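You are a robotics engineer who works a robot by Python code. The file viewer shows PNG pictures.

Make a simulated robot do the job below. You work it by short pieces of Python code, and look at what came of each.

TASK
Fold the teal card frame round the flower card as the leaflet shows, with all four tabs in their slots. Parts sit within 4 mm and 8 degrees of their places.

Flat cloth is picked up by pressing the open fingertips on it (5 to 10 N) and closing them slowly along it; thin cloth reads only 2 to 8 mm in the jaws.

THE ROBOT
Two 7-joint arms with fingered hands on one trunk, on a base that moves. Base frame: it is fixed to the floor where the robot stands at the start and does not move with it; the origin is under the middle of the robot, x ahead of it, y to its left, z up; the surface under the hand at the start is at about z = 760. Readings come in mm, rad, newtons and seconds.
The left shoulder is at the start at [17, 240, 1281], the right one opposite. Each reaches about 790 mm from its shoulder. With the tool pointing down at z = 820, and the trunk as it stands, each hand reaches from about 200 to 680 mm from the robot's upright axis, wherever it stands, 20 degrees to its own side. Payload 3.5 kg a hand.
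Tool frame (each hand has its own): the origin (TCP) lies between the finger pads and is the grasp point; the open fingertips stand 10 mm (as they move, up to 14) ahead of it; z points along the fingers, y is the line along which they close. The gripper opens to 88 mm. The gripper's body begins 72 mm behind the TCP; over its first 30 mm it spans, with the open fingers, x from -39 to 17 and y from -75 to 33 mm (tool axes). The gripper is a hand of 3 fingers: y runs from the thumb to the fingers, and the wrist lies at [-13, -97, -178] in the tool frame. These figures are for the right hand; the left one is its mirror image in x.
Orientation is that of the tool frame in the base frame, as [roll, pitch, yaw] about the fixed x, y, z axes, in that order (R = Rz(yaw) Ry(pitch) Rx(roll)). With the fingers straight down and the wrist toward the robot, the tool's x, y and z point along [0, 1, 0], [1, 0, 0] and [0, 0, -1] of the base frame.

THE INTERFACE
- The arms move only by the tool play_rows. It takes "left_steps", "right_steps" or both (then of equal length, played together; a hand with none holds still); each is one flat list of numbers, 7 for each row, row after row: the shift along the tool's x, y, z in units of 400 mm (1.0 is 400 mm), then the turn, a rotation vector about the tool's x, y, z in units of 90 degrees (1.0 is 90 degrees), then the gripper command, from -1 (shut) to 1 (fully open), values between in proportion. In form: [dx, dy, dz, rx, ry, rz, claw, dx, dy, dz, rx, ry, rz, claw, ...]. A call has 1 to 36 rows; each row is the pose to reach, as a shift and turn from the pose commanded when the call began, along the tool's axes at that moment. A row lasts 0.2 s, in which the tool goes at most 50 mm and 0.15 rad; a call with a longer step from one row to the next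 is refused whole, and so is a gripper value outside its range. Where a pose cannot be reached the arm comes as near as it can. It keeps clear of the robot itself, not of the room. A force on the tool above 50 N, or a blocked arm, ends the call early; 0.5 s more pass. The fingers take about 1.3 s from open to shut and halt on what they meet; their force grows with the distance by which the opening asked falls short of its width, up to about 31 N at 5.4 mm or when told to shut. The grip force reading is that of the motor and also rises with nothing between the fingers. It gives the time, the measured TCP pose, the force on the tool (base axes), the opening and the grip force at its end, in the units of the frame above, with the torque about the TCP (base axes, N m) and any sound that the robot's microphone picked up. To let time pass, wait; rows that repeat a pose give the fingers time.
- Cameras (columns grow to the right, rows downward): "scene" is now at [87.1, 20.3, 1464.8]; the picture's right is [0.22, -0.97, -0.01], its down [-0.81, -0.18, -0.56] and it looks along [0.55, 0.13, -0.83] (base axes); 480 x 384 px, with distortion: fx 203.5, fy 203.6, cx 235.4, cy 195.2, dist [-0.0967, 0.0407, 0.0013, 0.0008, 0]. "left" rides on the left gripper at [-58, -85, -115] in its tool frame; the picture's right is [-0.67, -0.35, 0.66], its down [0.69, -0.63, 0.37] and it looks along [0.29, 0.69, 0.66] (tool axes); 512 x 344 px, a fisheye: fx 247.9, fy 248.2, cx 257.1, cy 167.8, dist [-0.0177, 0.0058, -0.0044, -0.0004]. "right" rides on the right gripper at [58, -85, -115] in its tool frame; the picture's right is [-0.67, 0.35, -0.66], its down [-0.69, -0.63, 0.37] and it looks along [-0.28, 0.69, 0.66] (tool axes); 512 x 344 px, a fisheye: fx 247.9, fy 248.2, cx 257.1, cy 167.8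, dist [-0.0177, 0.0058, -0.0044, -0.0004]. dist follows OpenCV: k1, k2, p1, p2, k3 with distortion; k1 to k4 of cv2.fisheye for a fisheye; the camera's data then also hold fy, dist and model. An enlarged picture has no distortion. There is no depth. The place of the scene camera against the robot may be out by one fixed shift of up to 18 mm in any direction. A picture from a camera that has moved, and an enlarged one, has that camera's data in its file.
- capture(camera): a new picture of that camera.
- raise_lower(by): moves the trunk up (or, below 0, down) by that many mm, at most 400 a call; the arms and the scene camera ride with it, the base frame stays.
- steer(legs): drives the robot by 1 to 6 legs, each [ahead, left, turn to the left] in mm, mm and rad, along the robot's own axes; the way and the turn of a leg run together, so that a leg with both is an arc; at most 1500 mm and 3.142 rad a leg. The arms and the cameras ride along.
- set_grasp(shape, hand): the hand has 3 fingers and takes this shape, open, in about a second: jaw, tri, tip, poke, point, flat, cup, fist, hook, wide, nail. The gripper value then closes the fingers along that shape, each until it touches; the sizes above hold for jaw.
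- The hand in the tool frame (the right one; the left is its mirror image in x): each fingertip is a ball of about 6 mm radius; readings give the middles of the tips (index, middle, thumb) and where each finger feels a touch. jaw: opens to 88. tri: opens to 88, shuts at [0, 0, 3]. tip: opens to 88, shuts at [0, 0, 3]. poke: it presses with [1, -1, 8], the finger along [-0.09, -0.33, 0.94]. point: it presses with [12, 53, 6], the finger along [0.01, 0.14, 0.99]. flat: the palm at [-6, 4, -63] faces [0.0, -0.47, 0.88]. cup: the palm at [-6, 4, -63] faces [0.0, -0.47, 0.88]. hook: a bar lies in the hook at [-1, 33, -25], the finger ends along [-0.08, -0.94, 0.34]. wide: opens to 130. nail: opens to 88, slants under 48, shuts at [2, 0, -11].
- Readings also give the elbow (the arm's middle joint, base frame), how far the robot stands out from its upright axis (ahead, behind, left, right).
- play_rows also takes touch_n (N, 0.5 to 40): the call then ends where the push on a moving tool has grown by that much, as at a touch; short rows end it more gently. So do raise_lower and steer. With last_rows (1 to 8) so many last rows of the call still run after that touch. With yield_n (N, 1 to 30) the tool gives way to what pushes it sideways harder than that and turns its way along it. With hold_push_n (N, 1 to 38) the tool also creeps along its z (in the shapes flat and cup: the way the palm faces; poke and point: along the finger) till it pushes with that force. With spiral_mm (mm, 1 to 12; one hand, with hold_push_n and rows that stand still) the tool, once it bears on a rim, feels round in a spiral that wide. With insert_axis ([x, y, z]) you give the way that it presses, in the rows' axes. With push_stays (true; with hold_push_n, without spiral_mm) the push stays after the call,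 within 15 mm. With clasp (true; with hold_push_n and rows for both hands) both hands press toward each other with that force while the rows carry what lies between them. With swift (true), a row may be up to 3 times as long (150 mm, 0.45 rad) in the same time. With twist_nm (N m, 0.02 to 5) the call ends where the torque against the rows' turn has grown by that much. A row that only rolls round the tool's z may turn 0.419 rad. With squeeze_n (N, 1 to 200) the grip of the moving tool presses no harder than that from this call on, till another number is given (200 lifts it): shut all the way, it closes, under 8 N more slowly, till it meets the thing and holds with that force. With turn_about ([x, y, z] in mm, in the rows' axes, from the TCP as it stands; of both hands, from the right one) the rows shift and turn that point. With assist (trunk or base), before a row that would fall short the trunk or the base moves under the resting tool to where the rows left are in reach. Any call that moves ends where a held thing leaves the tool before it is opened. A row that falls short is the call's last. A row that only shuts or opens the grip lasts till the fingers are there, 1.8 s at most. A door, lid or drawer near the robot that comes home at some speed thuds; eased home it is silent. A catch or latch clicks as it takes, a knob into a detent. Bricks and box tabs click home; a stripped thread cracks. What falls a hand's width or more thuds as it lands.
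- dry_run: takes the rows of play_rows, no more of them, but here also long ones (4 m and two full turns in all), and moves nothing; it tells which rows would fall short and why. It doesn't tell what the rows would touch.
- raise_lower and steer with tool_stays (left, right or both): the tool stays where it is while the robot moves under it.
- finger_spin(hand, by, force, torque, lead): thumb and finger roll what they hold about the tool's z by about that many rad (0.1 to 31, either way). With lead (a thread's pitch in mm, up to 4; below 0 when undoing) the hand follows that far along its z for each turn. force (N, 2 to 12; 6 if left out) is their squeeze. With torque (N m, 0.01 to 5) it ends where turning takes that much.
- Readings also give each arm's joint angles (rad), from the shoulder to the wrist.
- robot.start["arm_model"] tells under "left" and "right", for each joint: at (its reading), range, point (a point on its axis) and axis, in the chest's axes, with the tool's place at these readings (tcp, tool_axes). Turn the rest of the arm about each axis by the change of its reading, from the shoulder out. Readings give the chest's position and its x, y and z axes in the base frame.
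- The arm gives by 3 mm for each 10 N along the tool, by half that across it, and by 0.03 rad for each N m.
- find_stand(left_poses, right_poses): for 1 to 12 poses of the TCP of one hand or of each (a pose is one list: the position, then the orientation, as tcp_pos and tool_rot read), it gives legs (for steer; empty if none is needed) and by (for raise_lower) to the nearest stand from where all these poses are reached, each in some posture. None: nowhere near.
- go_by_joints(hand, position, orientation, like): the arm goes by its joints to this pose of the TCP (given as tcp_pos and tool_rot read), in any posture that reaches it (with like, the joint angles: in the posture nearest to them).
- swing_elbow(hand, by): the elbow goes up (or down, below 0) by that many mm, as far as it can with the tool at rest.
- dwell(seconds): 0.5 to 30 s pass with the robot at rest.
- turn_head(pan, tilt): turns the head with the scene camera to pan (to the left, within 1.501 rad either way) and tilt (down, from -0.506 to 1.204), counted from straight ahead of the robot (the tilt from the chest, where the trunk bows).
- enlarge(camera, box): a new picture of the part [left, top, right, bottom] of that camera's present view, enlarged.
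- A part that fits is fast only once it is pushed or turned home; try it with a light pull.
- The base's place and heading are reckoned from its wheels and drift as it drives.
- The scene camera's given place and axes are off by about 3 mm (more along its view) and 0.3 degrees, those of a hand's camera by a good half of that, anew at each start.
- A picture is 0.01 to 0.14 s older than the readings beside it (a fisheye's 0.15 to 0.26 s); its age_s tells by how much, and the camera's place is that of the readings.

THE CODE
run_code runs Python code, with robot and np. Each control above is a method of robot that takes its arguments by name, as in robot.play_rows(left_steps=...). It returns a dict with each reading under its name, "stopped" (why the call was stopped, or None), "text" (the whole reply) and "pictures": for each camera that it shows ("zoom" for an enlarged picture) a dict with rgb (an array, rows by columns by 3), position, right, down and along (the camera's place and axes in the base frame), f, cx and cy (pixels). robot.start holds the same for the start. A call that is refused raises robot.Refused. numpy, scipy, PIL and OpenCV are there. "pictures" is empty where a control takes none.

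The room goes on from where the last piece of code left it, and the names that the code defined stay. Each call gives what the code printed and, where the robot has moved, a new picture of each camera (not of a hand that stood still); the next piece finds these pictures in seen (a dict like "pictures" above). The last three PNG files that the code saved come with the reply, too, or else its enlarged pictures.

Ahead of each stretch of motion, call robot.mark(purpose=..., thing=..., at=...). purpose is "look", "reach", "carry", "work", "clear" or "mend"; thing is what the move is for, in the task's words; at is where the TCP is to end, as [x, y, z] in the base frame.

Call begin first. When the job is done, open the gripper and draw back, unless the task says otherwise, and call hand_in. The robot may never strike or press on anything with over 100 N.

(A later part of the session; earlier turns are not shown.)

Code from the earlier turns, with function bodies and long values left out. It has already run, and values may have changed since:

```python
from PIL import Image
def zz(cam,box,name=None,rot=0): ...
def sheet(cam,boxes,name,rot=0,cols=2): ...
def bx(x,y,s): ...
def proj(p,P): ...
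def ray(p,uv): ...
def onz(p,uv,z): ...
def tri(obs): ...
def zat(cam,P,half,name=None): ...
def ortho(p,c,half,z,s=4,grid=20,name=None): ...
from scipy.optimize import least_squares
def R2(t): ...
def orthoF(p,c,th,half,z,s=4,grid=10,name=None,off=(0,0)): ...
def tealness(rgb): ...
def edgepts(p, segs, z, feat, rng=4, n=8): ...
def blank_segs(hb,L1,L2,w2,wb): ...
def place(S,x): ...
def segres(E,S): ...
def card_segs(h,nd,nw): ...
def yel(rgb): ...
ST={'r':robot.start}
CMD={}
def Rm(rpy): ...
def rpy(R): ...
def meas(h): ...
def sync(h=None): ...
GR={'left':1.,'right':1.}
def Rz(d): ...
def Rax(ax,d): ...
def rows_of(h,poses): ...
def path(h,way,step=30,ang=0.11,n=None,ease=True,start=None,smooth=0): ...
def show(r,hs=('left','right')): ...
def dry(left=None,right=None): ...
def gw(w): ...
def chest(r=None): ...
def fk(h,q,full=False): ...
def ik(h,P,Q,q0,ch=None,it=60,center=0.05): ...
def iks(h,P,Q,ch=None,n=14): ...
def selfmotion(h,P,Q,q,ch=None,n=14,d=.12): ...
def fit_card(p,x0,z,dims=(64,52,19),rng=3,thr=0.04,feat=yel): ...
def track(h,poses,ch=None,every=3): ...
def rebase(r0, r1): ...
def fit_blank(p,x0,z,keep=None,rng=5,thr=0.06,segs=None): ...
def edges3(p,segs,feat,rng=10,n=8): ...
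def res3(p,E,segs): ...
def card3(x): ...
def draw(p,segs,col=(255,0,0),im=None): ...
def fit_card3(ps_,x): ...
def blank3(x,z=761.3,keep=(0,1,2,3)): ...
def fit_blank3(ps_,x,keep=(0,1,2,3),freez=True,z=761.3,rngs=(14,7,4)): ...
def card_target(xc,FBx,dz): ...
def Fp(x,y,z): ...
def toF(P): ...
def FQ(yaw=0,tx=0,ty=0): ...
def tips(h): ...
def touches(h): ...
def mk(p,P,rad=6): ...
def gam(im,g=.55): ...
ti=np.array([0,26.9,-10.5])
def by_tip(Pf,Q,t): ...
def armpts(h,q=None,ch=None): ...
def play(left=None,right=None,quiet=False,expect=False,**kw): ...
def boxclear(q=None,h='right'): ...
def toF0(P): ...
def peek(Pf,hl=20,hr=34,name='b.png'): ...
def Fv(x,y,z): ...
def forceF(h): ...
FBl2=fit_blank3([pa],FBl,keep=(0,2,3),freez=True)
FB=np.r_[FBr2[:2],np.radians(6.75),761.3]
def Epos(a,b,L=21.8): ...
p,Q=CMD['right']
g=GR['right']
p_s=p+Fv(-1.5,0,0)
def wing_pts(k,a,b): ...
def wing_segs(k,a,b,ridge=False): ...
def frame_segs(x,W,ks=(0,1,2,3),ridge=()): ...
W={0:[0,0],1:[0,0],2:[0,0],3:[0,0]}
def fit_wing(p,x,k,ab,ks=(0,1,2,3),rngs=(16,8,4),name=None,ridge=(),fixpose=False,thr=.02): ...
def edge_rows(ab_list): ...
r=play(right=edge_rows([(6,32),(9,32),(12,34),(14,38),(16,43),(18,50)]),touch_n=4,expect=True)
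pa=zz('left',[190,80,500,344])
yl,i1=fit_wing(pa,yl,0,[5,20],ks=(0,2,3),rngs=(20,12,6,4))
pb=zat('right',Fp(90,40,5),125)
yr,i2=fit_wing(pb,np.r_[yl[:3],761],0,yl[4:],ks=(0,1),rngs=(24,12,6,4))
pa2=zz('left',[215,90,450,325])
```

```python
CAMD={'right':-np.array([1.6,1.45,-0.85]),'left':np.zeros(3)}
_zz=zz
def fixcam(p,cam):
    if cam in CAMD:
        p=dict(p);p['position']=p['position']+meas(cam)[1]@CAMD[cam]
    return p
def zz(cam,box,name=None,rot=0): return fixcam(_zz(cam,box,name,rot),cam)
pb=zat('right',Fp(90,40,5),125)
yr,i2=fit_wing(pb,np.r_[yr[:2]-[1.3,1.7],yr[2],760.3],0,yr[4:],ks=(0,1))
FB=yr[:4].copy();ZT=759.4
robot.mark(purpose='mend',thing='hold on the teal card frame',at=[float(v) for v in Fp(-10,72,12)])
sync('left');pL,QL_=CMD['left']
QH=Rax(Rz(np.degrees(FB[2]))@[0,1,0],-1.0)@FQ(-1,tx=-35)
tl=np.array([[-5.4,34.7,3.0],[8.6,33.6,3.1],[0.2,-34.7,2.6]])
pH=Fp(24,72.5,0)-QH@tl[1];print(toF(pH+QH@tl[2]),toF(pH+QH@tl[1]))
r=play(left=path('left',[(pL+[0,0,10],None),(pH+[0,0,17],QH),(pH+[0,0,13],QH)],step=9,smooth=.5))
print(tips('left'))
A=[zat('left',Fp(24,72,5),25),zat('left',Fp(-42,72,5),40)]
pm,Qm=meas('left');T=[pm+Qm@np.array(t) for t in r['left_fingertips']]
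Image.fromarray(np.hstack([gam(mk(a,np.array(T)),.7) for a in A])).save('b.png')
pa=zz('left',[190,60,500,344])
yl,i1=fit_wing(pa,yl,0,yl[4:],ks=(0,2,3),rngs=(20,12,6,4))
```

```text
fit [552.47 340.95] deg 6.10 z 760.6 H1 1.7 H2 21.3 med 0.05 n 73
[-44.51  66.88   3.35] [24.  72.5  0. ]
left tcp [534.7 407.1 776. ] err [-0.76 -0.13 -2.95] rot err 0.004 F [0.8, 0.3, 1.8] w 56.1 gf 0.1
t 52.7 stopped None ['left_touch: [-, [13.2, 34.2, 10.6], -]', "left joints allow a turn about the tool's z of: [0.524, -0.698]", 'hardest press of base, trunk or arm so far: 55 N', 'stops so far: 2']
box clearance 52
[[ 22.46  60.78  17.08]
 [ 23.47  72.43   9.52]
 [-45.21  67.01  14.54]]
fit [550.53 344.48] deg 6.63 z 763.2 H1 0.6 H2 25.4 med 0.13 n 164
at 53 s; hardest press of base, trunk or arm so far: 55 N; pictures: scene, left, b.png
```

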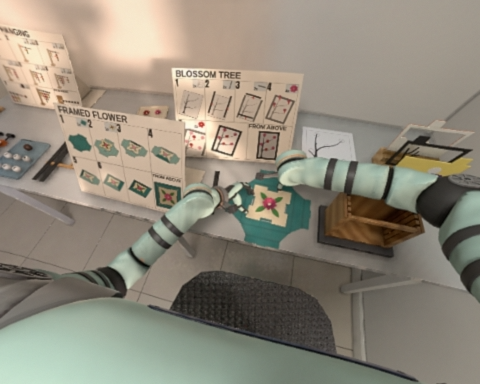

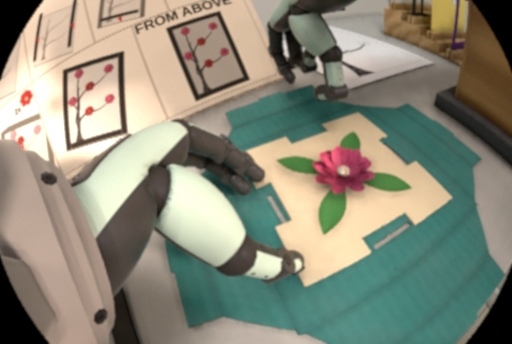

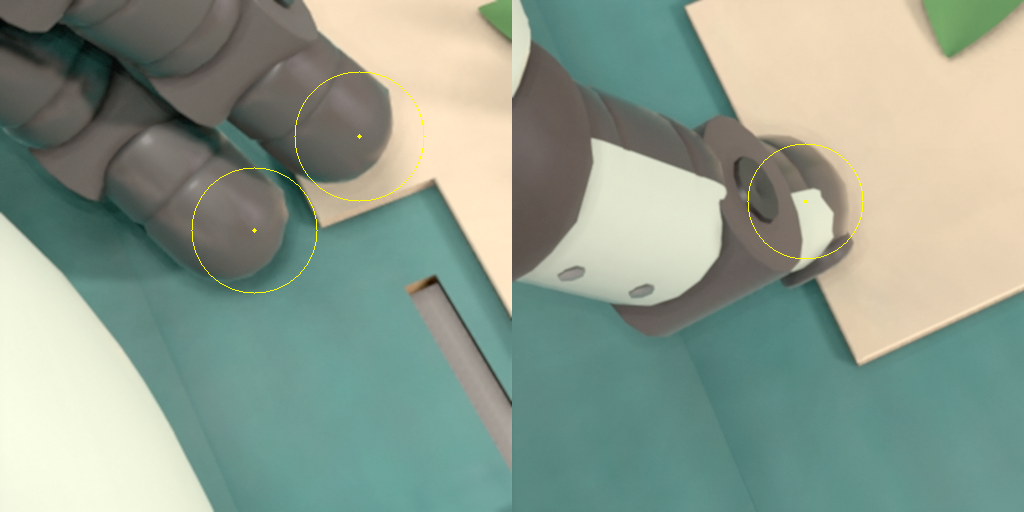

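```python
sync('left');pL,QL_=CMD['left']
piv=pL+QL_@np.array(r['left_fingertips'][1])
Rr=Rz(-5.2)@Rax(Fv(0,1,0),-4.2)
QH=Rr@QL_;pH=piv+Rr@(pL-piv)
Rr1=Rz(-5.2)
r=play(left=[(piv+Rr1@(pL-piv)+[0,0,1],Rr1@QL_,GR['left']),(pH+[0,0,.5],QH,GR['left'])],quiet=True)
p,Q=CMD['left']
robot.mark(purpose='work',thing='teal card frame (hold it down)',at=[float(v) for v in p])
r=play(left=[(p,Q,GR['left'])]*5,hold_push_n=6,push_stays=True,insert_axis=[float(v) for v in Q.T@[0,0,-1]])
print(tips('left'),touches('left'))
pb=zat('right',Fp(90,40,5),125)
yr,i2=fit_wing(pb,yr,0,yr[4:],ks=(0,1))
pa=zz('left',[190,60,500,344])
yl,i1=fit_wing(pa,yl,0,yl[4:],ks=(0,2,3),rngs=(20,12,6,4))
A=[zat('left',Fp(24,72,5),25),zat('left',Fp(-42,72,5),40)]
Image.fromarray(np.hstack([gam(a['rgb'],.7) for a in A])).save('b.png')
```

```text
left tcp [535.1 412.3 774.7] err [0. 0. 0.] rot err 0.000 F [0.5, 1.6, 7.8] w 59.9 gf 0.1
t 55.0 stopped None ['left_touch: [-, -, [4.9, -37.2, 10.2]]', "left joints allow a turn about the tool's z of: [0.349, -0.873]", 'hardest press of base, trunk or arm so far: 55 N', 'stops so far: 2']
box clearance 52
[[ 22.5   62.79  17.99]
 [ 25.12  74.28  10.57]
 [-43.7   73.87   9.8 ]] [[-45.59  75.     0.52]]
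fit [550.62 340.64] deg 6.51 z 760.8 H1 1.5 H2 21.8 med 0.02 n 58
fit [551.25 343.45] deg 6.82 z 762.4 H1 -0.5 H2 28.9 med 0.13 n 163
at 55 s; hardest press of base, trunk or arm so far: 55 N; pictures: scene, left, b.png
```

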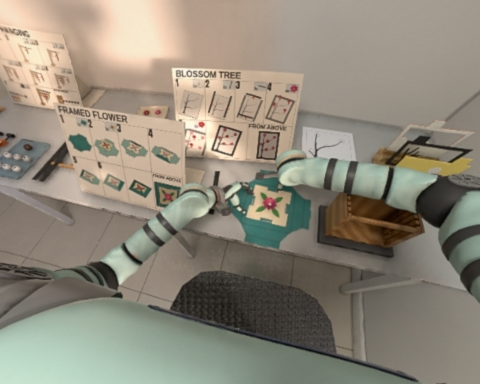

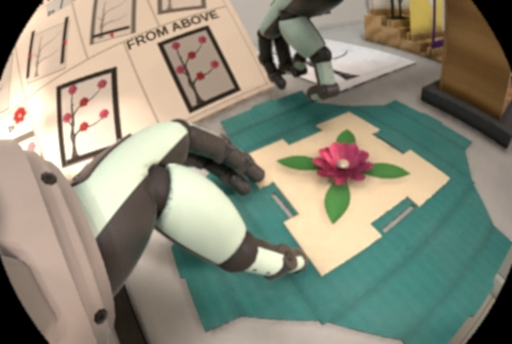

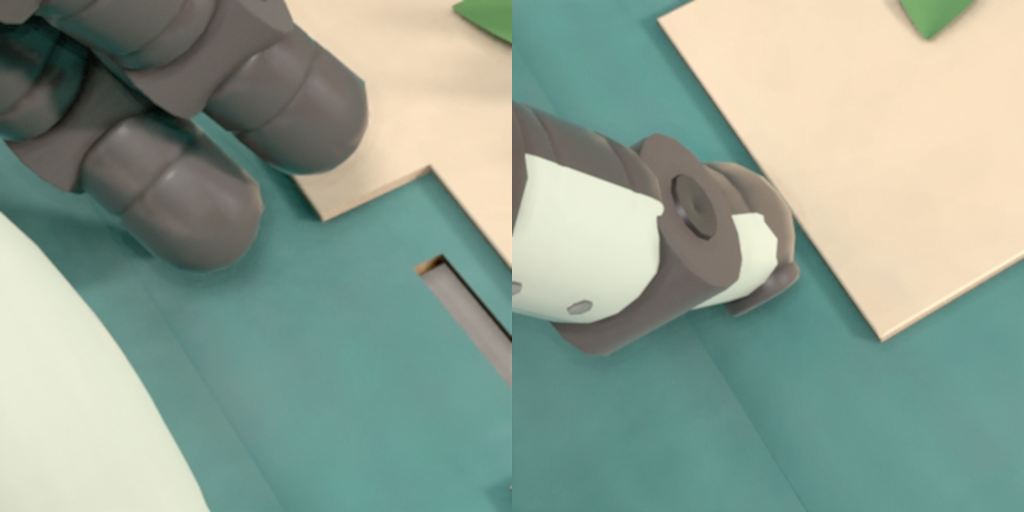

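```python
def cop(h):
    r=ST['r'];F=np.array(r[h+'_contact_force']);T=np.array(r[h+'_ft_torque'])*1000;p=meas(h)[0]
    dz=ZT+1.3-p[2]
    return toF(p+[(dz*F[0]-T[1])/F[2],(T[0]+dz*F[1])/F[2],dz])
print('cop',cop('left'))
p,Q=CMD['left'];Q2=Rax(Fv(0,1,0),1.2)@Q
r=play(left=[(p,Q2,GR['left'])]*4,hold_push_n=7,push_stays=True,insert_axis=[float(v) for v in Q.T@[0,0,-1]])
print(tips('left'),touches('left'),'cop',cop('left'))
pb=zat('right',Fp(90,40,5),125)
yr,i2=fit_wing(pb,yr,0,yr[4:],ks=(0,1))
```

```text
cop [-42.48  75.99   1.3 ]
left tcp [532.7 411.3 775.5] err [0. 0. 0.] rot err 0.000 F [1.0, 0.5, 7.2] w 56.7 gf 0.0
t 56.0 stopped None ['left_touch: [-, -, [4.8, -36.6, 9.2]]', "left joints allow a turn about the tool's z of: [0.349, -0.873]", 'hardest press of base, trunk or arm so far: 55 N', 'stops so far: 2']
box clearance 52
[[ 20.04  62.09  18.42]
 [ 22.56  73.52  10.88]
 [-45.11  73.42  10.95]] [[-47.71  74.57   2.73]] cop [-47.48  74.79   1.3 ]
fit [550.73 340.36] deg 6.62 z 761.2 H1 1.1 H2 22.2 med 0.03 n 57
at 56 s; hardest press of base, trunk or arm so far: 55 N; pictures: scene, left, 197_zoom.png
```

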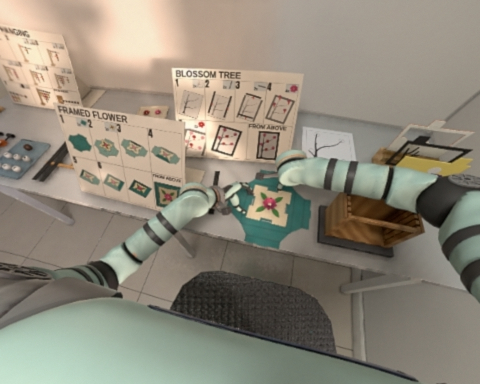

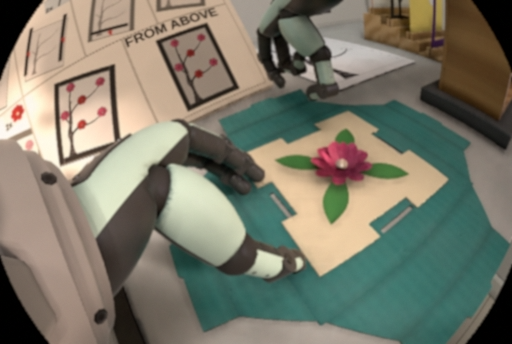

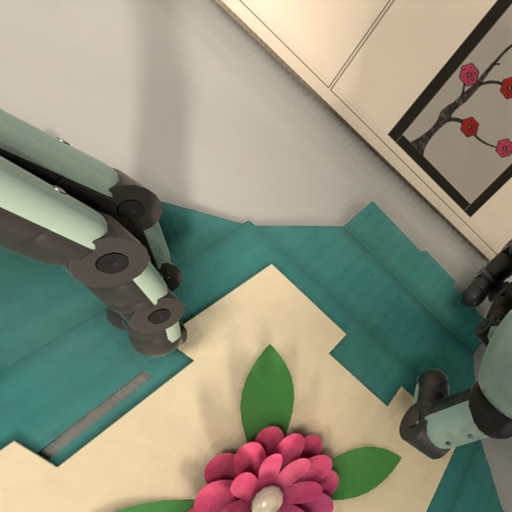

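```python
p,Q=CMD['left'];Rr=Rax(Fv(0,1,0),1.9);piv=Fp(-47,74,1.3)
r=play(left=[(piv+Rr@(p-piv),Rr@Q,GR['left'])]*4,hold_push_n=7,push_stays=True,insert_axis=[float(v) for v in Q.T@[0,0,-1]])
print(tips('left'),touches('left'),'cop',cop('left'))
pb=zat('right',Fp(90,40,5),125)
yr,i2=fit_wing(pb,yr,0,yr[4:],ks=(0,1))
```

```text
left tcp [534.8 412.  774.3] err [0. 0. 0.] rot err 0.000 F [-0.3, 1.0, 8.5] w 60.2 gf 0.3
t 57.2 stopped None ['left_touch: [-, [12.6, 34.2, 10.2], [6.0, -38.8, 9.2]]', "left joints allow a turn about the tool's z of: [0.349, -1.047]", 'hardest press of base, trunk or arm so far: 55 N', 'stops so far: 2']
box clearance 52
[[ 22.26  62.55  16.28]
 [ 24.56  73.99   8.68]
 [-45.95  76.32   9.16]] [[ 25.28  73.01   1.25]
 [-47.95  76.27   1.74]] cop [ 7.54 77.32  1.3 ]
fit [550.61 340.35] deg 6.56 z 761.2 H1 1.1 H2 22.1 med 0.03 n 56
at 57 s; hardest press of base, trunk or arm so far: 55 N; pictures: scene, left, 201_zoom.png
```

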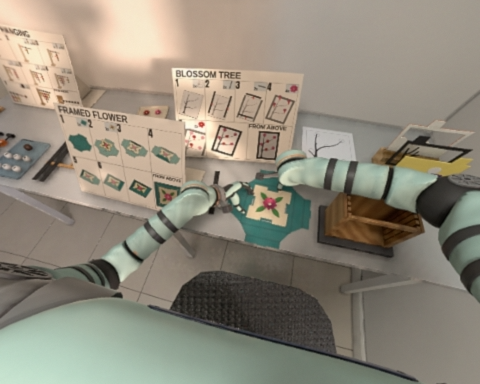

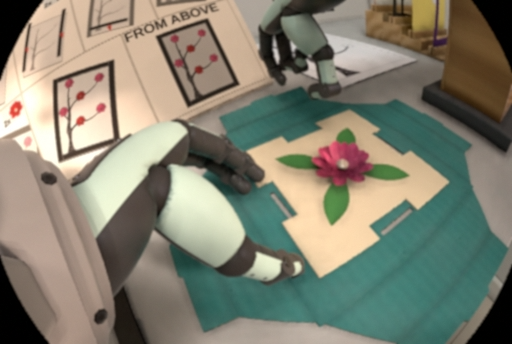

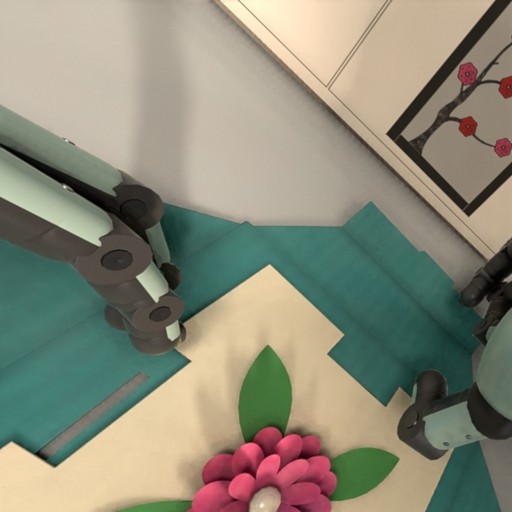

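```python
FB=yr[:4].copy();W[0]=list(yr[4:])
def ballC(a,b,s=None,dl=-15,R=6.0,L=24.6):
    ar=np.radians(a);ph=np.radians(a+b);H2=np.array([80+34.2*np.cos(ar),0.65+34.2*np.sin(ar)]);u=np.array([np.cos(ph),np.sin(ph)]);n=np.array([np.sin(ph),-np.cos(ph)])
    if s is None: return H2+L*u+.65*n+R*np.array([np.cos(np.radians(dl)),np.sin(np.radians(dl))])
    return H2+s*u+(R+.65)*n
stage1=[ballC(1.3,22),ballC(2,35),ballC(6,45),ballC(14,55),ballC(24,65,23)]
print(np.array(stage1))
sync('right')
g30=gw(30);y0=8;QS=FQ(0,ty=2)
robot.mark(purpose='reach',thing='far wing of the teal card frame',at=[float(v) for v in by_tip((146,y0,10),QS,ti)])
ti=np.array([0,21,-10.8])
r=play(right=path('right',[(by_tip((146,y0,26),QS,ti),QS,g30),(by_tip((147,y0,10.5),QS,ti),QS,g30)],step=12,smooth=.7))
print(tips('right'),r['right_fingertips'])
A=peek((135,8,10),25,40)
```

```text
[[142.84   9.01]
 [140.01  14.58]
 [135.79  21.38]
 [128.4   30.1 ]
 [118.29  37.44]]
right tcp [675.2 361.2 759.7] err [ 0.7  -1.46 -0.14] rot err 0.006 F [-0.8, -1.2, 0.4] w 29.4 gf 0.0
t 59.1 stopped None ['left_touch: [-, [13.1, 34.7, 10.0], -]', "right joints allow a turn about the tool's z of: [0.873, -0.698]", 'hardest press of base, trunk or arm so far: 55 N', 'stops so far: 2']
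box clearance 42
[[147.26   7.61   8.79]
 [124.56  -1.27  40.21]
 [105.16   8.71  12.3 ]] [[1.2, 20.8, -9.2], [-7.9, -2.9, -39.8], [2.1, -21.4, -11.3]]
at 59 s; hardest press of base, trunk or arm so far: 55 N; pictures: scene, right, b.png
```

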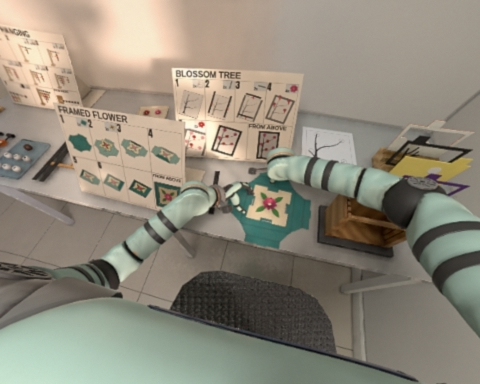

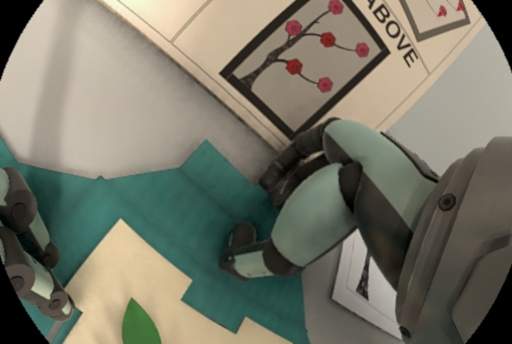

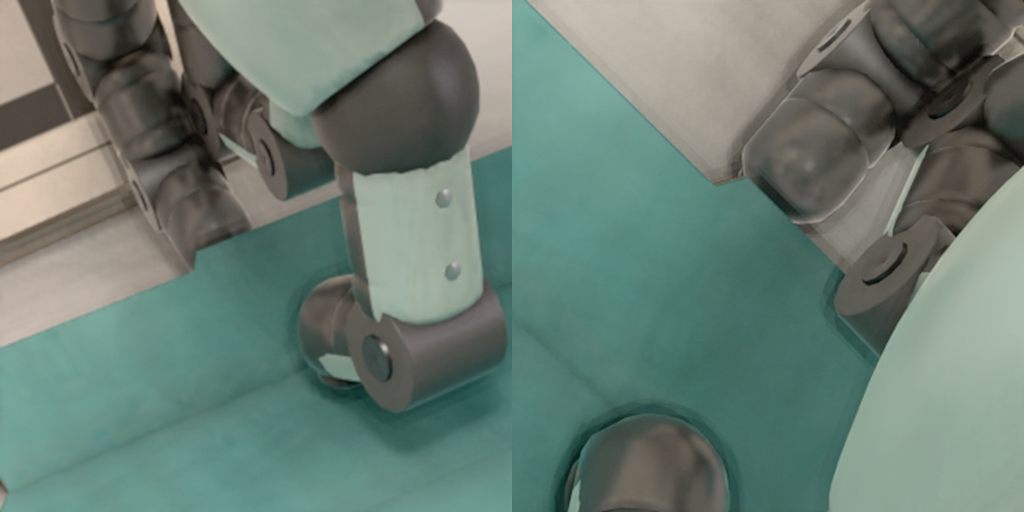

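```python
print('cop',cop('left'))
p,Q=CMD['left'];Rr=Rax(Fv(0,1,0),-0.9);piv=Fp(25,73,1.3)
robot.mark(purpose='work',thing='far wing of the teal card frame',at=[float(v) for v in by_tip((93,y0,27),QS,ti)])
r=play(left=[(piv+Rr@(p-piv),Rr@Q,GR['left'])]*3,hold_push_n=7,push_stays=True,insert_axis=[float(v) for v in Q.T@[0,0,-1]],quiet=True)
print(touches('left'),'cop',cop('left'))
ti=np.array([0.8,20.8,-10])
def ballway(Cs,y0,Q,t,k=0):
    return [(Fp(*(R2(k*np.pi/2)@[c[0],y0]),c[1])-Q@t,Q) for c in Cs]
r=play(right=path('right',ballway(stage1,y0,QS,ti),step=4,ease=False),touch_n=4.5,expect=True)
print(tips('right'),touches('right'),forceF('right'),forceF('left'),'cop',cop('left'))
pb=zat('right',Fp(90,40,10),125)
yr,i2=fit_wing(pb,yr,0,[24,62],ks=(0,1),rngs=(30,16,8,4))
pa=zz('left',[190,40,500,344])
yl,i1=fit_wing(pa,yl,0,yr[4:],ks=(0,2,3),rngs=(20,12,6,4))
Image.fromarray(np.hstack([i1,i2])).save('a.png')
A=peek((105,10,25),45,80)
```

```text
cop [23.06 68.73  1.3 ]
[[27.28 73.93  0.81]] cop [31.04 67.97  1.3 ]
right tcp [646.7 360.5 787.3] err [ 0.4   1.89 -0.27] rot err 0.005 F [1.8, 0.4, -0.2] w 30.0 gf 0.0
t 62.9 stopped None ['left_touch: [-, [13.9, 34.1, 9.7], [5.7, -38.0, 8.5]]', 'right_touch: [[1.2, 16.5, -11.0], -, -]', "right joints allow a turn about the tool's z of: [1.222, -0.873]", 'hardest press of base, trunk or arm so far: 55 N', 'stops so far: 2']
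box clearance 56
[[118.87  10.16  36.39]
 [ 96.17   1.22  67.79]
 [ 76.77  11.25  39.91]] [[114.63  10.18  38.34]] (array([1.83, 0.19]), -0.2) (array([-0.06, -0.5 ]), 6.8) cop [28.26 76.84  1.3 ]
fit [551.81 338.17] deg 7.22 z 761.3 H1 17.7 H2 67.1 med 0.09 n 47
fit [551.66 343.42] deg 6.70 z 762.1 H1 18.4 H2 51.7 med 0.03 n 161
at 63 s; hardest press of base, trunk or arm so far: 55 N; pictures: scene, right, left, a.png, b.png
```

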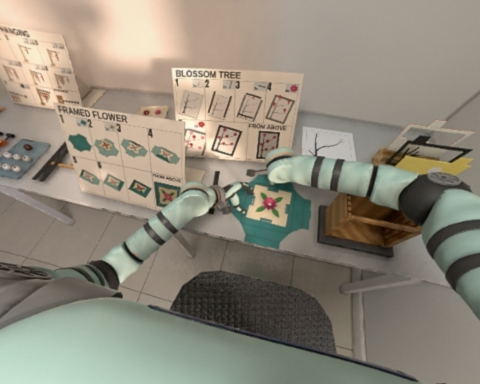

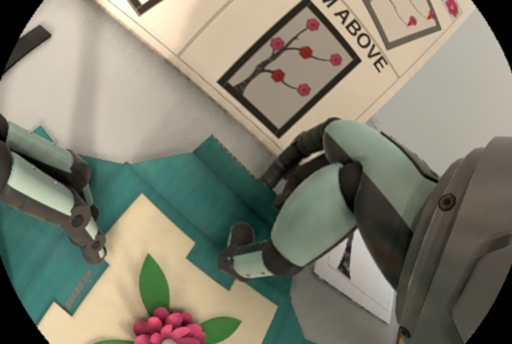

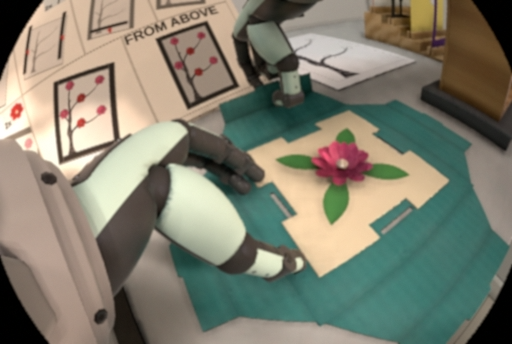

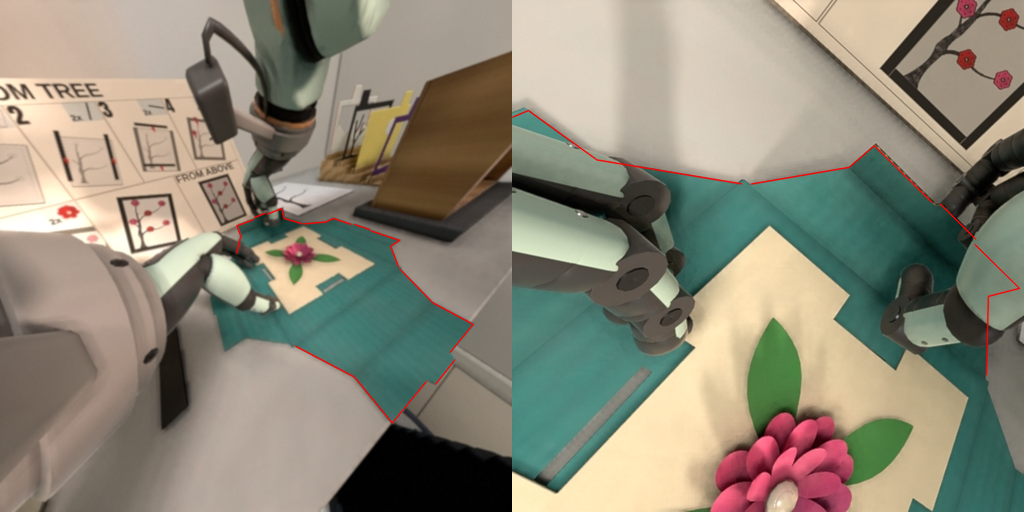

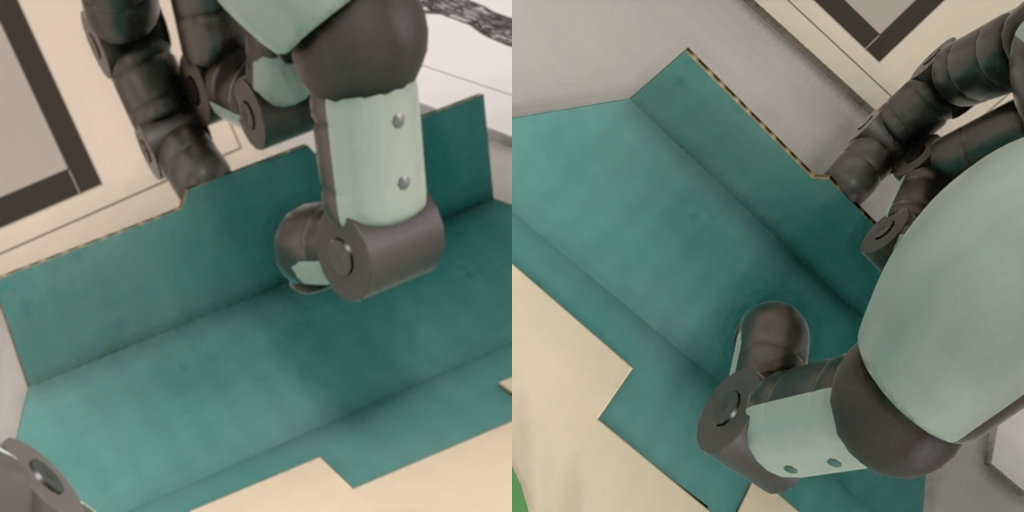

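```python
stage2=[ballC(28,72,22),ballC(37,85,21),ballC(42,100,20),ballC(42,115,19),ballC(40,132,18.5),ballC(38,148,18)]
print(np.array(stage2))
QS2=FQ(0,ty=-4)
wy=ballway(stage2[:2],y0,QS,ti)+ballway(stage2[2:3],y0,FQ(0,ty=-1),ti)+ballway(stage2[3:],y0,QS2,ti)
r=play(right=path('right',wy,step=4,ease=False),touch_n=4.5,expect=True)
print(tips('right'),touches('right'),forceF('right'),forceF('left'),'cop',cop('left'))
pb=zat('right',Fp(80,40,10),125)
yr,i2=fit_wing(pb,yr,0,[38,145],ks=(0,1),rngs=(30,16,8,4),ridge=(0,))
Image.fromarray(i2).save('a.png')
A=peek((95,10,20),45,80)
```

```text
[[112.93  39.53]
 [101.82  42.57]
 [ 93.75  41.09]
 [ 90.52  37.08]
 [ 88.8   31.79]
 [ 88.35  26.44]]
right tcp [618.8 355.6 772.7] err [ 1.16  0.29 -1.71] rot err 0.004 F [-1.1, -0.3, -0.7] w 29.7 gf 0.1
t 66.3 stopped None ['left_touch: [-, [13.1, 33.8, 10.2], -]', "right joints allow a turn about the tool's z of: [1.222, -2.443]", 'hardest press of base, trunk or arm so far: 55 N', 'stops so far: 2']
box clearance 34
[[89.    8.34 25.2 ]
 [63.77 -0.42 52.82]
 [47.35  9.53 23.06]] [] (array([-1.13, -0.17]), -0.7) (array([-1.01,  1.73]), 5.5) cop [37.7  76.86  1.3 ]
fit [534.75 345.3 ] deg 4.33 z 768.1 H1 13.5 H2 122.9 med 0.15 n 41
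at 66 s; hardest press of base, trunk or arm so far: 55 N; pictures: scene, right, a.png, b.png
```

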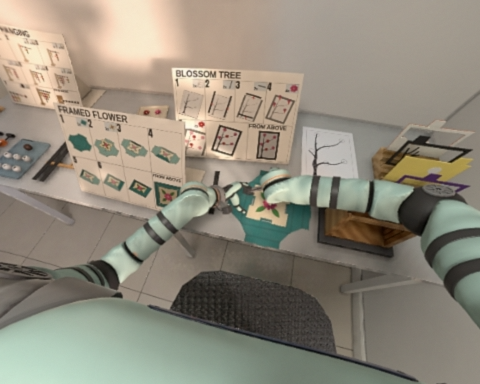

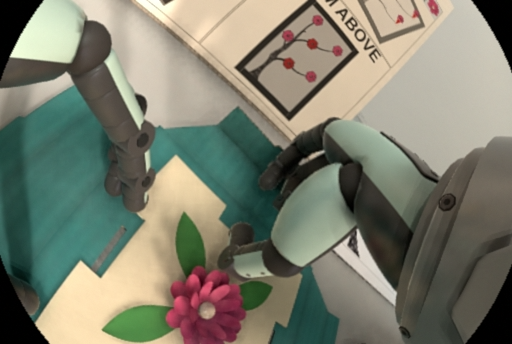

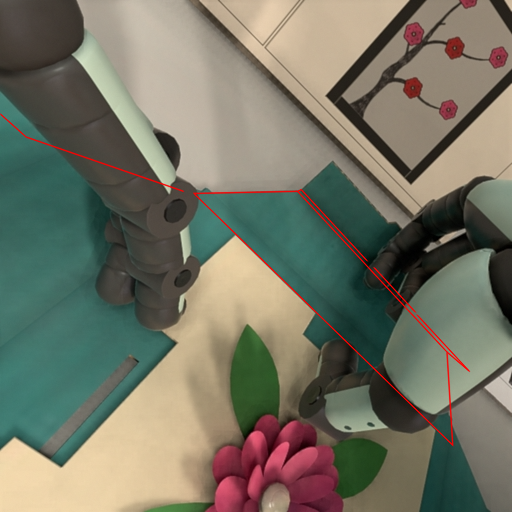

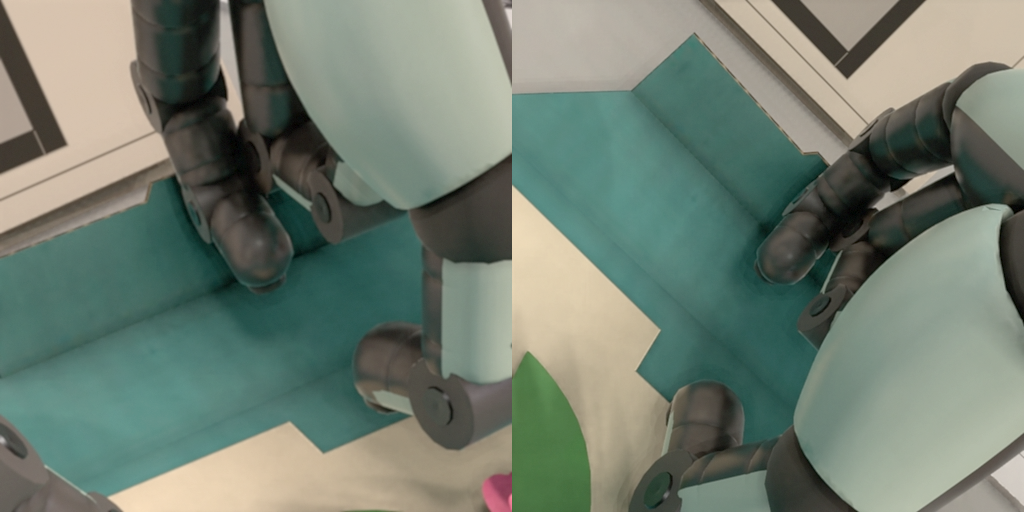

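```python
yr,i2=fit_wing(pb,np.r_[FB[:3],761],0,[8,60],ks=(0,1),rngs=(30,16,8,4))
pa=zz('left',[190,40,500,344])
yl,i1=fit_wing(pa,yl,0,yr[4:],ks=(0,2,3),rngs=(20,12,6,4))
Image.fromarray(np.hstack([i1,i2])).save('a.png')
print(tips('left'),touches('left'))
```

```text
fit [548.12 341.58] deg 6.25 z 761.6 H1 11.2 H2 71.1 med 0.05 n 39
fit [551.26 342.74] deg 6.56 z 761.0 H1 14.6 H2 76.0 med 0.18 n 148
[[ 24.49  62.96  16.42]
 [ 27.56  74.49   9.66]
 [-42.09  75.73  10.01]] [[27.54 73.87  1.14]]
at 66 s; hardest press of base, trunk or arm so far: 55 N; pictures: a.png
```

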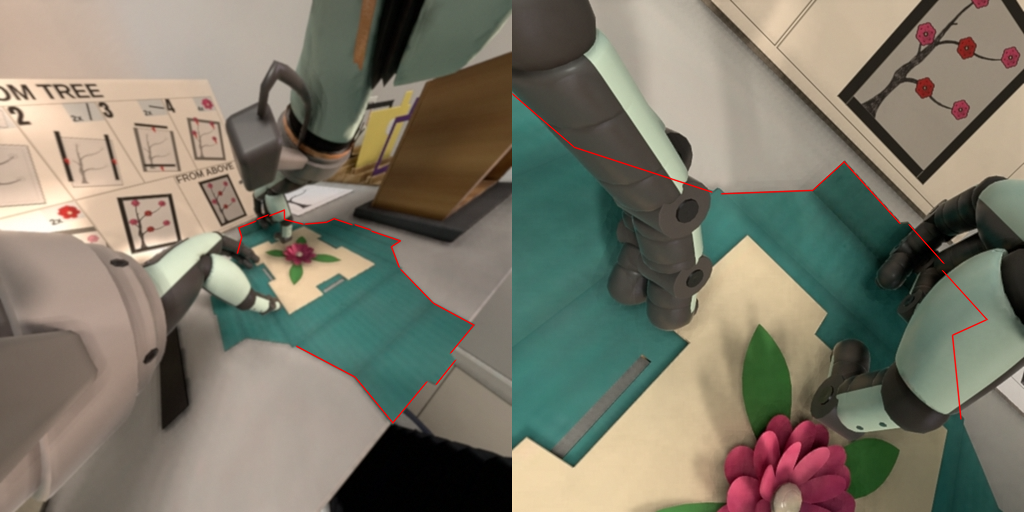

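```python
W[0]=[12,70]
robot.mark(purpose='mend',thing='far wing of the teal card frame',at=[float(v) for v in by_tip((124,y0,14),QS,ti)])
QS0=FQ(0,ty=0);QS8=FQ(0,ty=-8)
wy=ballway([(90,46),(129,46),(128,15)],y0,QS0,ti)
r=play(right=path('right',wy,step=12,smooth=.6),quiet=True)
robot.mark(purpose='work',thing='far wing of the teal card frame',at=[float(v) for v in by_tip((90,y0,27),QS,ti)])
st=[ballC(12,72,6),ballC(25,80,7),ballC(38,80,8),ballC(52,80,9)];print(np.array(st))
wy=ballway(st[:1],y0,QS0,ti)+ballway(st[1:2],y0,FQ(0,ty=-3),ti)+ballway(st[2:],y0,QS8,ti)
r=play(right=path('right',wy,step=4,ease=False),touch_n=5,expect=True)
print(tips('right'),touches('right'),forceF('right'),forceF('left'),'cop',cop('left'))
pa=zz('left',[190,40,500,344])
yl,i1=fit_wing(pa,yl,0,[48,80],ks=(2,3),rngs=(20,12,6,4))
pb=zat('right',Fp(80,40,10),125)
yr,i2=fit_wing(pb,np.r_[FB[:3],761],0,[48,80],ks=(0,1),rngs=(30,16,8,4),fixpose=True)
Image.fromarray(np.hstack([i1,i2])).save('a.png')
A=peek((95,10,25),45,80)
```

```text
[[120.69  13.03]
 [115.61  23.59]
 [109.07  31.89]
 [ 99.98  38.74]]
right tcp [653.4 359.7 764.8] err [-0.32  0.23  1.09] rot err 0.004 F [0.9, -0.4, 1.8] w 30.3 gf 0.0
t 69.9 stopped stopped in row 3 (right hand): the force on the tool changed by as much as was asked; the commanded pose now lies on the row's line, as far along as the tool got ['left_touch: [-, [12.6, 34.1, 9.7], [5.2, -37.8, 8.7]]', 'right_touch: [[0.8, 16.7, -12.6], [-8.3, 16.6, -18.3], -]', "right joints allow a turn about the tool's z of: [1.047, -0.873]", 'hardest press of base, trunk or arm so far: 55 N', 'stops so far: 2', "stopped in row 3 (right hand): the force on the tool changed by as much as was asked; the commanded pose now lies on the row's line, as far along as the tool got"]
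box clearance 40
[[124.63   8.39  15.91]
 [100.99   1.34  45.79]
 [ 82.93   9.63  16.69]] [[121.03   8.2   18.01]
 [120.89  -0.9   23.7 ]] (array([ 0.85, -0.5 ]), 1.8) (array([1.02, 0.99]), 7.6) cop [-8.85 74.88  1.3 ]
fit [550.21 342.52] deg 6.54 z 762.6 H1 48.0 H2 80.0 med 0.11 n 112
fit [550.53 340.33] deg 6.59 z 761.0 H1 -648.4 H2 -655.8 med 0.04 n 20
at 70 s; hardest press of base, trunk or arm so far: 55 N; pictures: scene, right, left, a.png, b.png
```

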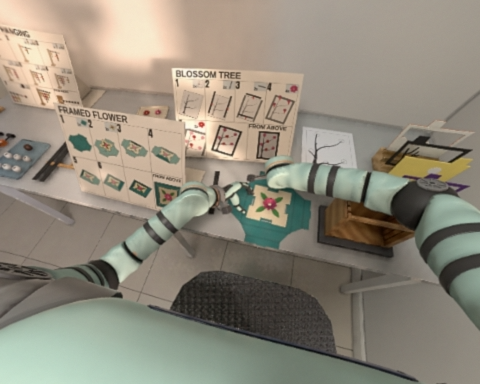

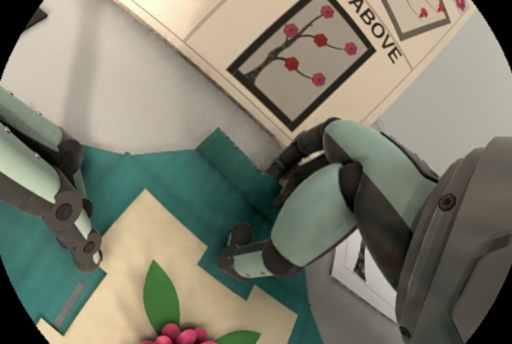

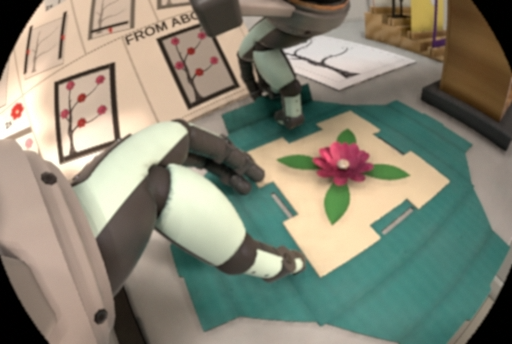

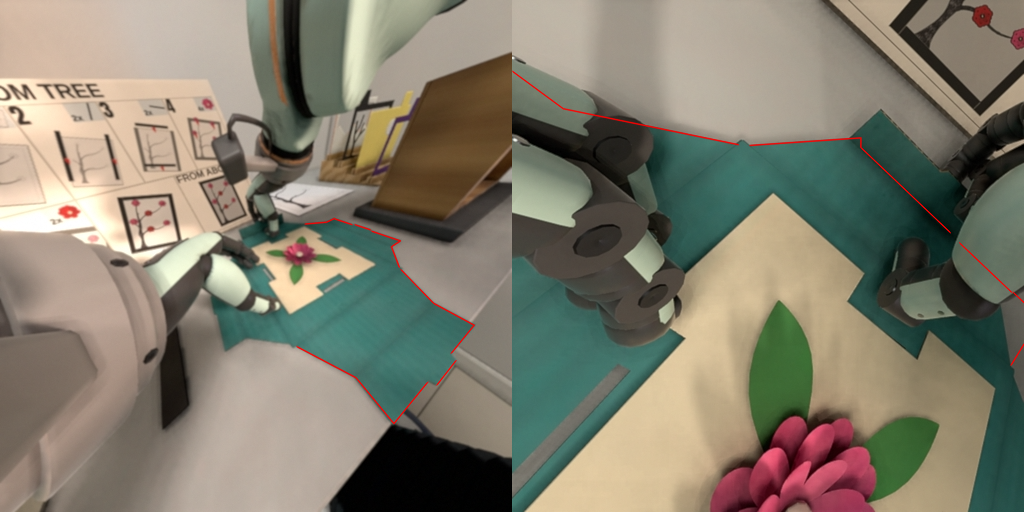

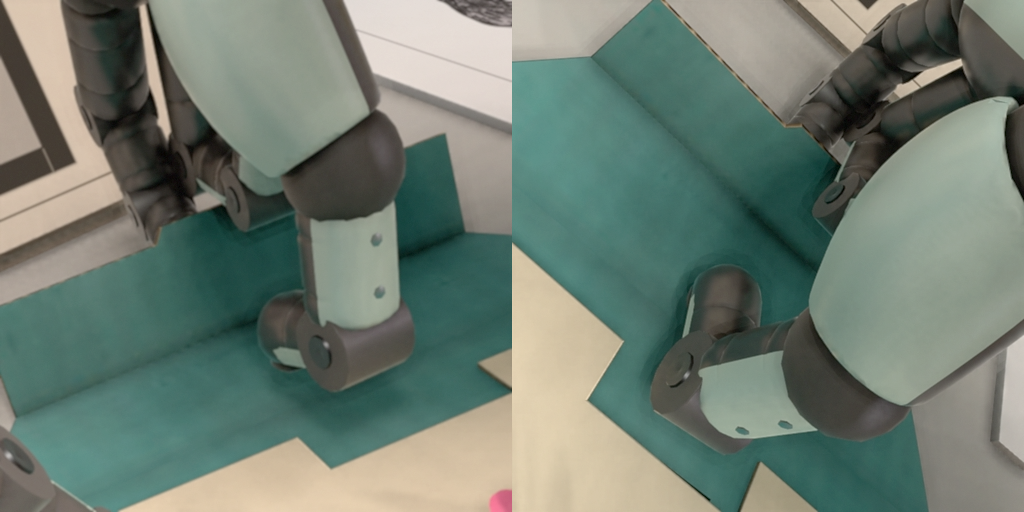

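```python
def track(h,poses,ch=None,every=3):
    q=np.array(ST['r'][h+'_joint angles']);cl=[]
    for k,(p,Q,g) in enumerate(poses):
        s=ik(h,p,Q,q,ch,it=8,center=0);q=s[0];cl.append(boxclear(q,h))
        if k%every==0 or k==len(poses)-1: print(h,k,toF(p),'err %.1f m %.2f box %.0f'%(s[1],s[2],cl[-1]),'elbow',toF(s[3][3]),q)
    return min(cl)
p,Q=CMD['right']
robot.mark(purpose='mend',thing='flower card (recentre it on the frame)',at=[float(v) for v in Fp(6,-2,12.5)])
r=play(right=path('right',[(p+Fv(2,0,30),None),(Fp(60,-2,58),FQ(12))],step=18,smooth=.7))
r=robot.set_grasp(shape='jaw',hand='right');ST['r']=r;GR['right']=1
pb=zz('right',[20,60,330,344])
pb2=zat('right',Fp(10,10,2),120)
yr,i2=fit_wing(pb,np.r_[FB[:3],761],0,[1,70],ks=(0,1,3),rngs=(16,8,4))
cr=fit_card(pb2,np.r_[Fp(6,-2,0)[:2],FB[2]-.04],yr[3]+1.5,dims=(64.9,52.8,19),rng=4)
print('card in F',R2(-yr[2])@(cr[:2]-yr[:2]),np.degrees(cr[2]-yr[2]))
Image.fromarray(i2).save('a.png');orthoF(pb2,yr,yr[2],90,yr[3]+1.2,5,name='b.png')
Qf=FQ(28);tp=np.r_[cr[:2],ZT]+Qf@[3.5,0,0]
Rp=path('right',[(tp+[0,0,40],Qf,gw(62)),(tp+[0,0,13.5],Qf)],step=18,smooth=.7)
track('right',Rp);d=dry(right=Rp)
```

```text
right tcp [609.  344.3 818.3] err [-1.44 -0.93  0.9 ] rot err 0.010 F [-0.2, 0.1, 1.2] w 29.9 gf 0.1
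t 71.6 stopped None ['left_touch: [-, [12.4, 33.5, 9.2], [4.8, -38.1, 8.8]]', "right joints allow a turn about the tool's z of: [1.047, -0.873]", 'hardest press of base, trunk or arm so far: 55 N', 'stops so far: 2']
box clearance 67
fit [551.41 341.75] deg 6.37 z 760.2 H1 9.5 H2 71.3 med 0.09 n 134
card [557.15 340.66] deg 4.15 scale 0.9973 med 0.15 n 155
card in F [ 5.58 -1.72] -2.2207721922435675
right 0 [49.83 -1.14 54.68] err 0.0 m 0.81 box 64 elbow [ -88.76 -304.78  328.45] [ 1.27  0.55 -1.53  1.7   0.9  -1.33  1.86]
right 3 [ 7.86  2.4  36.74] err 0.0 m 0.71 box 46 elbow [ -95.21 -319.77  321.63] [ 1.24  0.59 -1.59  1.8   0.78 -1.19  1.73]
right 5 [ 4.9   2.65 13.5 ] err 0.0 m 0.76 box 26 elbow [-100.39 -315.87  306.57] [ 1.19  0.56 -1.61  1.75  0.72 -1.16  1.73]
every row is in reach
right fingertips at the last pose, as now bent (base frame): [[592.0, 375.0, 772.0], [597.0, 362.0, 770.0], [513.0, 316.0, 771.0]]
at 72 s; hardest press of base, trunk or arm so far: 55 N; pictures: scene, right, left, a.png, b.png
```

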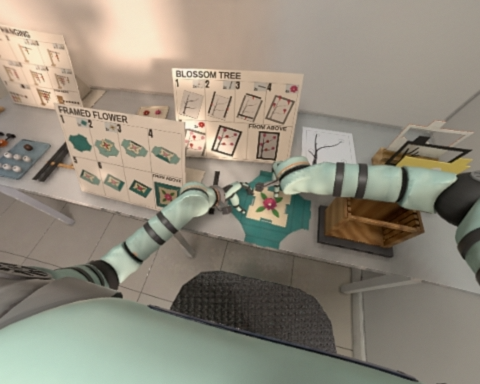

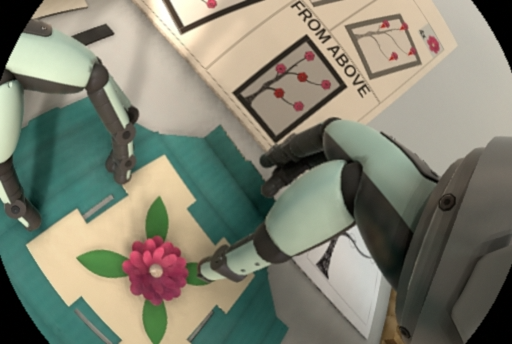

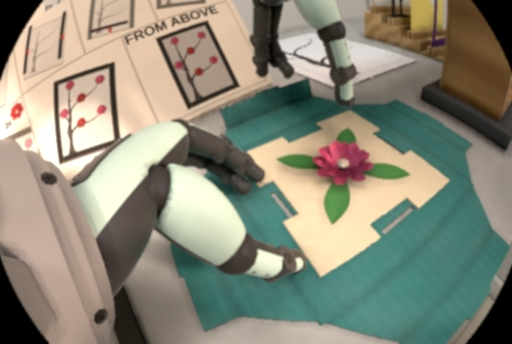

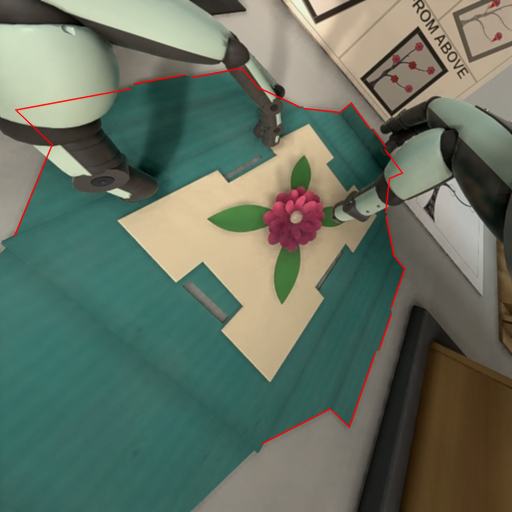

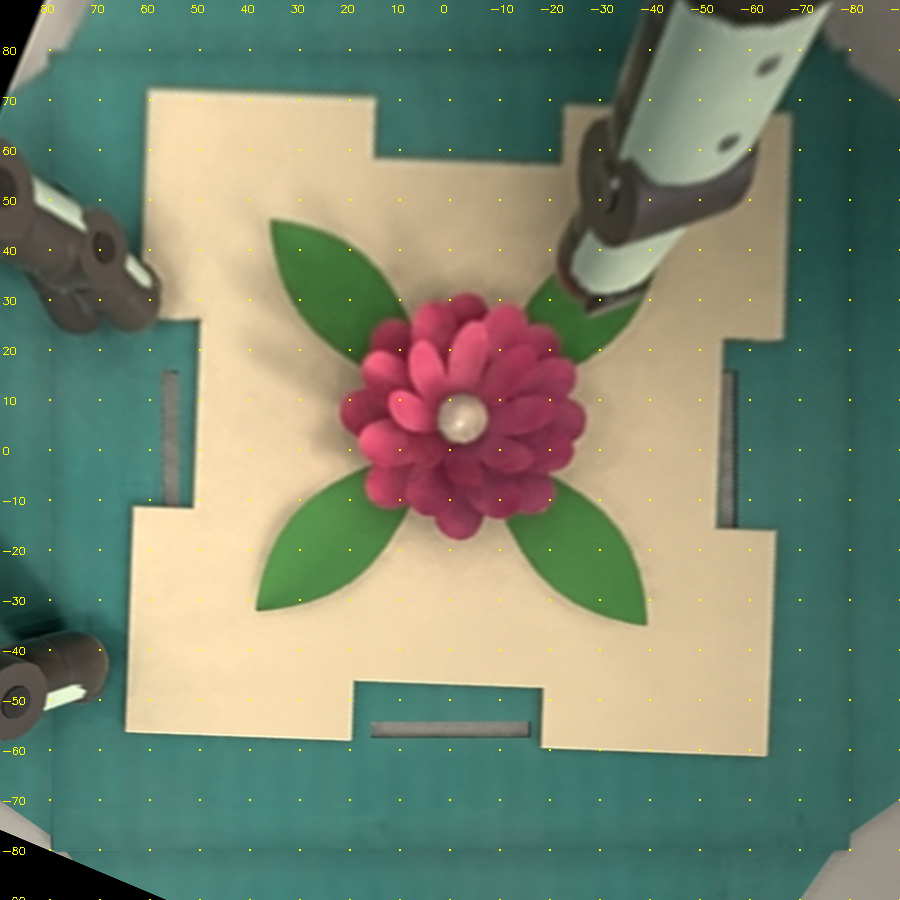

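```python
FB=yr[:4].copy();W[0]=list(yr[4:])
tp=np.r_[cr[:2],ZT]+Qf@[5,1.5,0]
Rp=path('right',[(tp+[0,0,40],Qf,gw(62)),(tp+[0,0,22],Qf)],step=18,smooth=.7)
r=play(right=Rp,quiet=True)
r=play(right=path('right',[(tp+[0,0,14],Qf)],n=3),touch_n=3,expect=True)
p,Q=CMD['right']
r=play(right=[(p,Q,-1)],squeeze_n=4)
def rel_card(x0=None,ks=(0,1,2,3),show_=True):
    global yr,cr
    pb=zz('right',[20,40,320,344]);pb2=zat('right',Fp(-10,0,2),135)
    yr,i2=fit_wing(pb,np.r_[FB[:3],760.7],0,W[0],ks=ks,rngs=(12,6,4))
    cr=fit_card(pb2,cr if x0 is None else x0,yr[3]+1.5,dims=(64.9,52.8,19),rng=4)
    d=R2(-yr[2])@(cr[:2]-yr[:2]),np.degrees(cr[2]-yr[2]);print('card in F',d)
    if show_: orthoF(pb2,yr,yr[2],90,yr[3]+1.2,5,name='b.png')
    return d
d=rel_card()
```

```text
right tcp [554.7 346.2 775.1] err [-0.85  0.57  1.7 ] rot err 0.008 F [-0.1, -0.1, -0.6] w 62.5 gf 0.0
t 75.3 stopped None ['left_touch: [-, [12.8, 34.3, 9.4], [5.5, -37.2, 8.1]]', "right joints allow a turn about the tool's z of: [1.571, -3.491]", 'hardest press of base, trunk or arm so far: 55 N', 'stops so far: 2']
box clearance 29
right tcp [554.7 346.1 775.1] err [-0.85  0.47  1.7 ] rot err 0.007 F [-0.3, 0.2, -1.1] w 38.0 gf 4.0
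t 77.0 stopped None ['left_touch: [-, [13.5, 33.8, 9.6], [5.3, -38.1, 9.0]]', 'right_touch: [[4.2, 18.4, 2.4], [-7.0, 18.4, 3.1], [-0.6, -22.4, 2.2]]', "right joints allow a turn about the tool's z of: [1.571, -3.491]", 'hardest press of base, trunk or arm so far: 55 N', 'stops so far: 2']
box clearance 29
fit [549.77 340.85] deg 6.36 z 760.2 H1 9.5 H2 62.8 med 0.10 n 203
card [555.17 339.49] deg 4.37 scale 0.9985 med 0.22 n 133
card in F (array([ 5.21, -1.96]), np.float64(-1.991650659178237))
at 77 s; hardest press of base, trunk or arm so far: 55 N; pictures: scene, right, b.png
```

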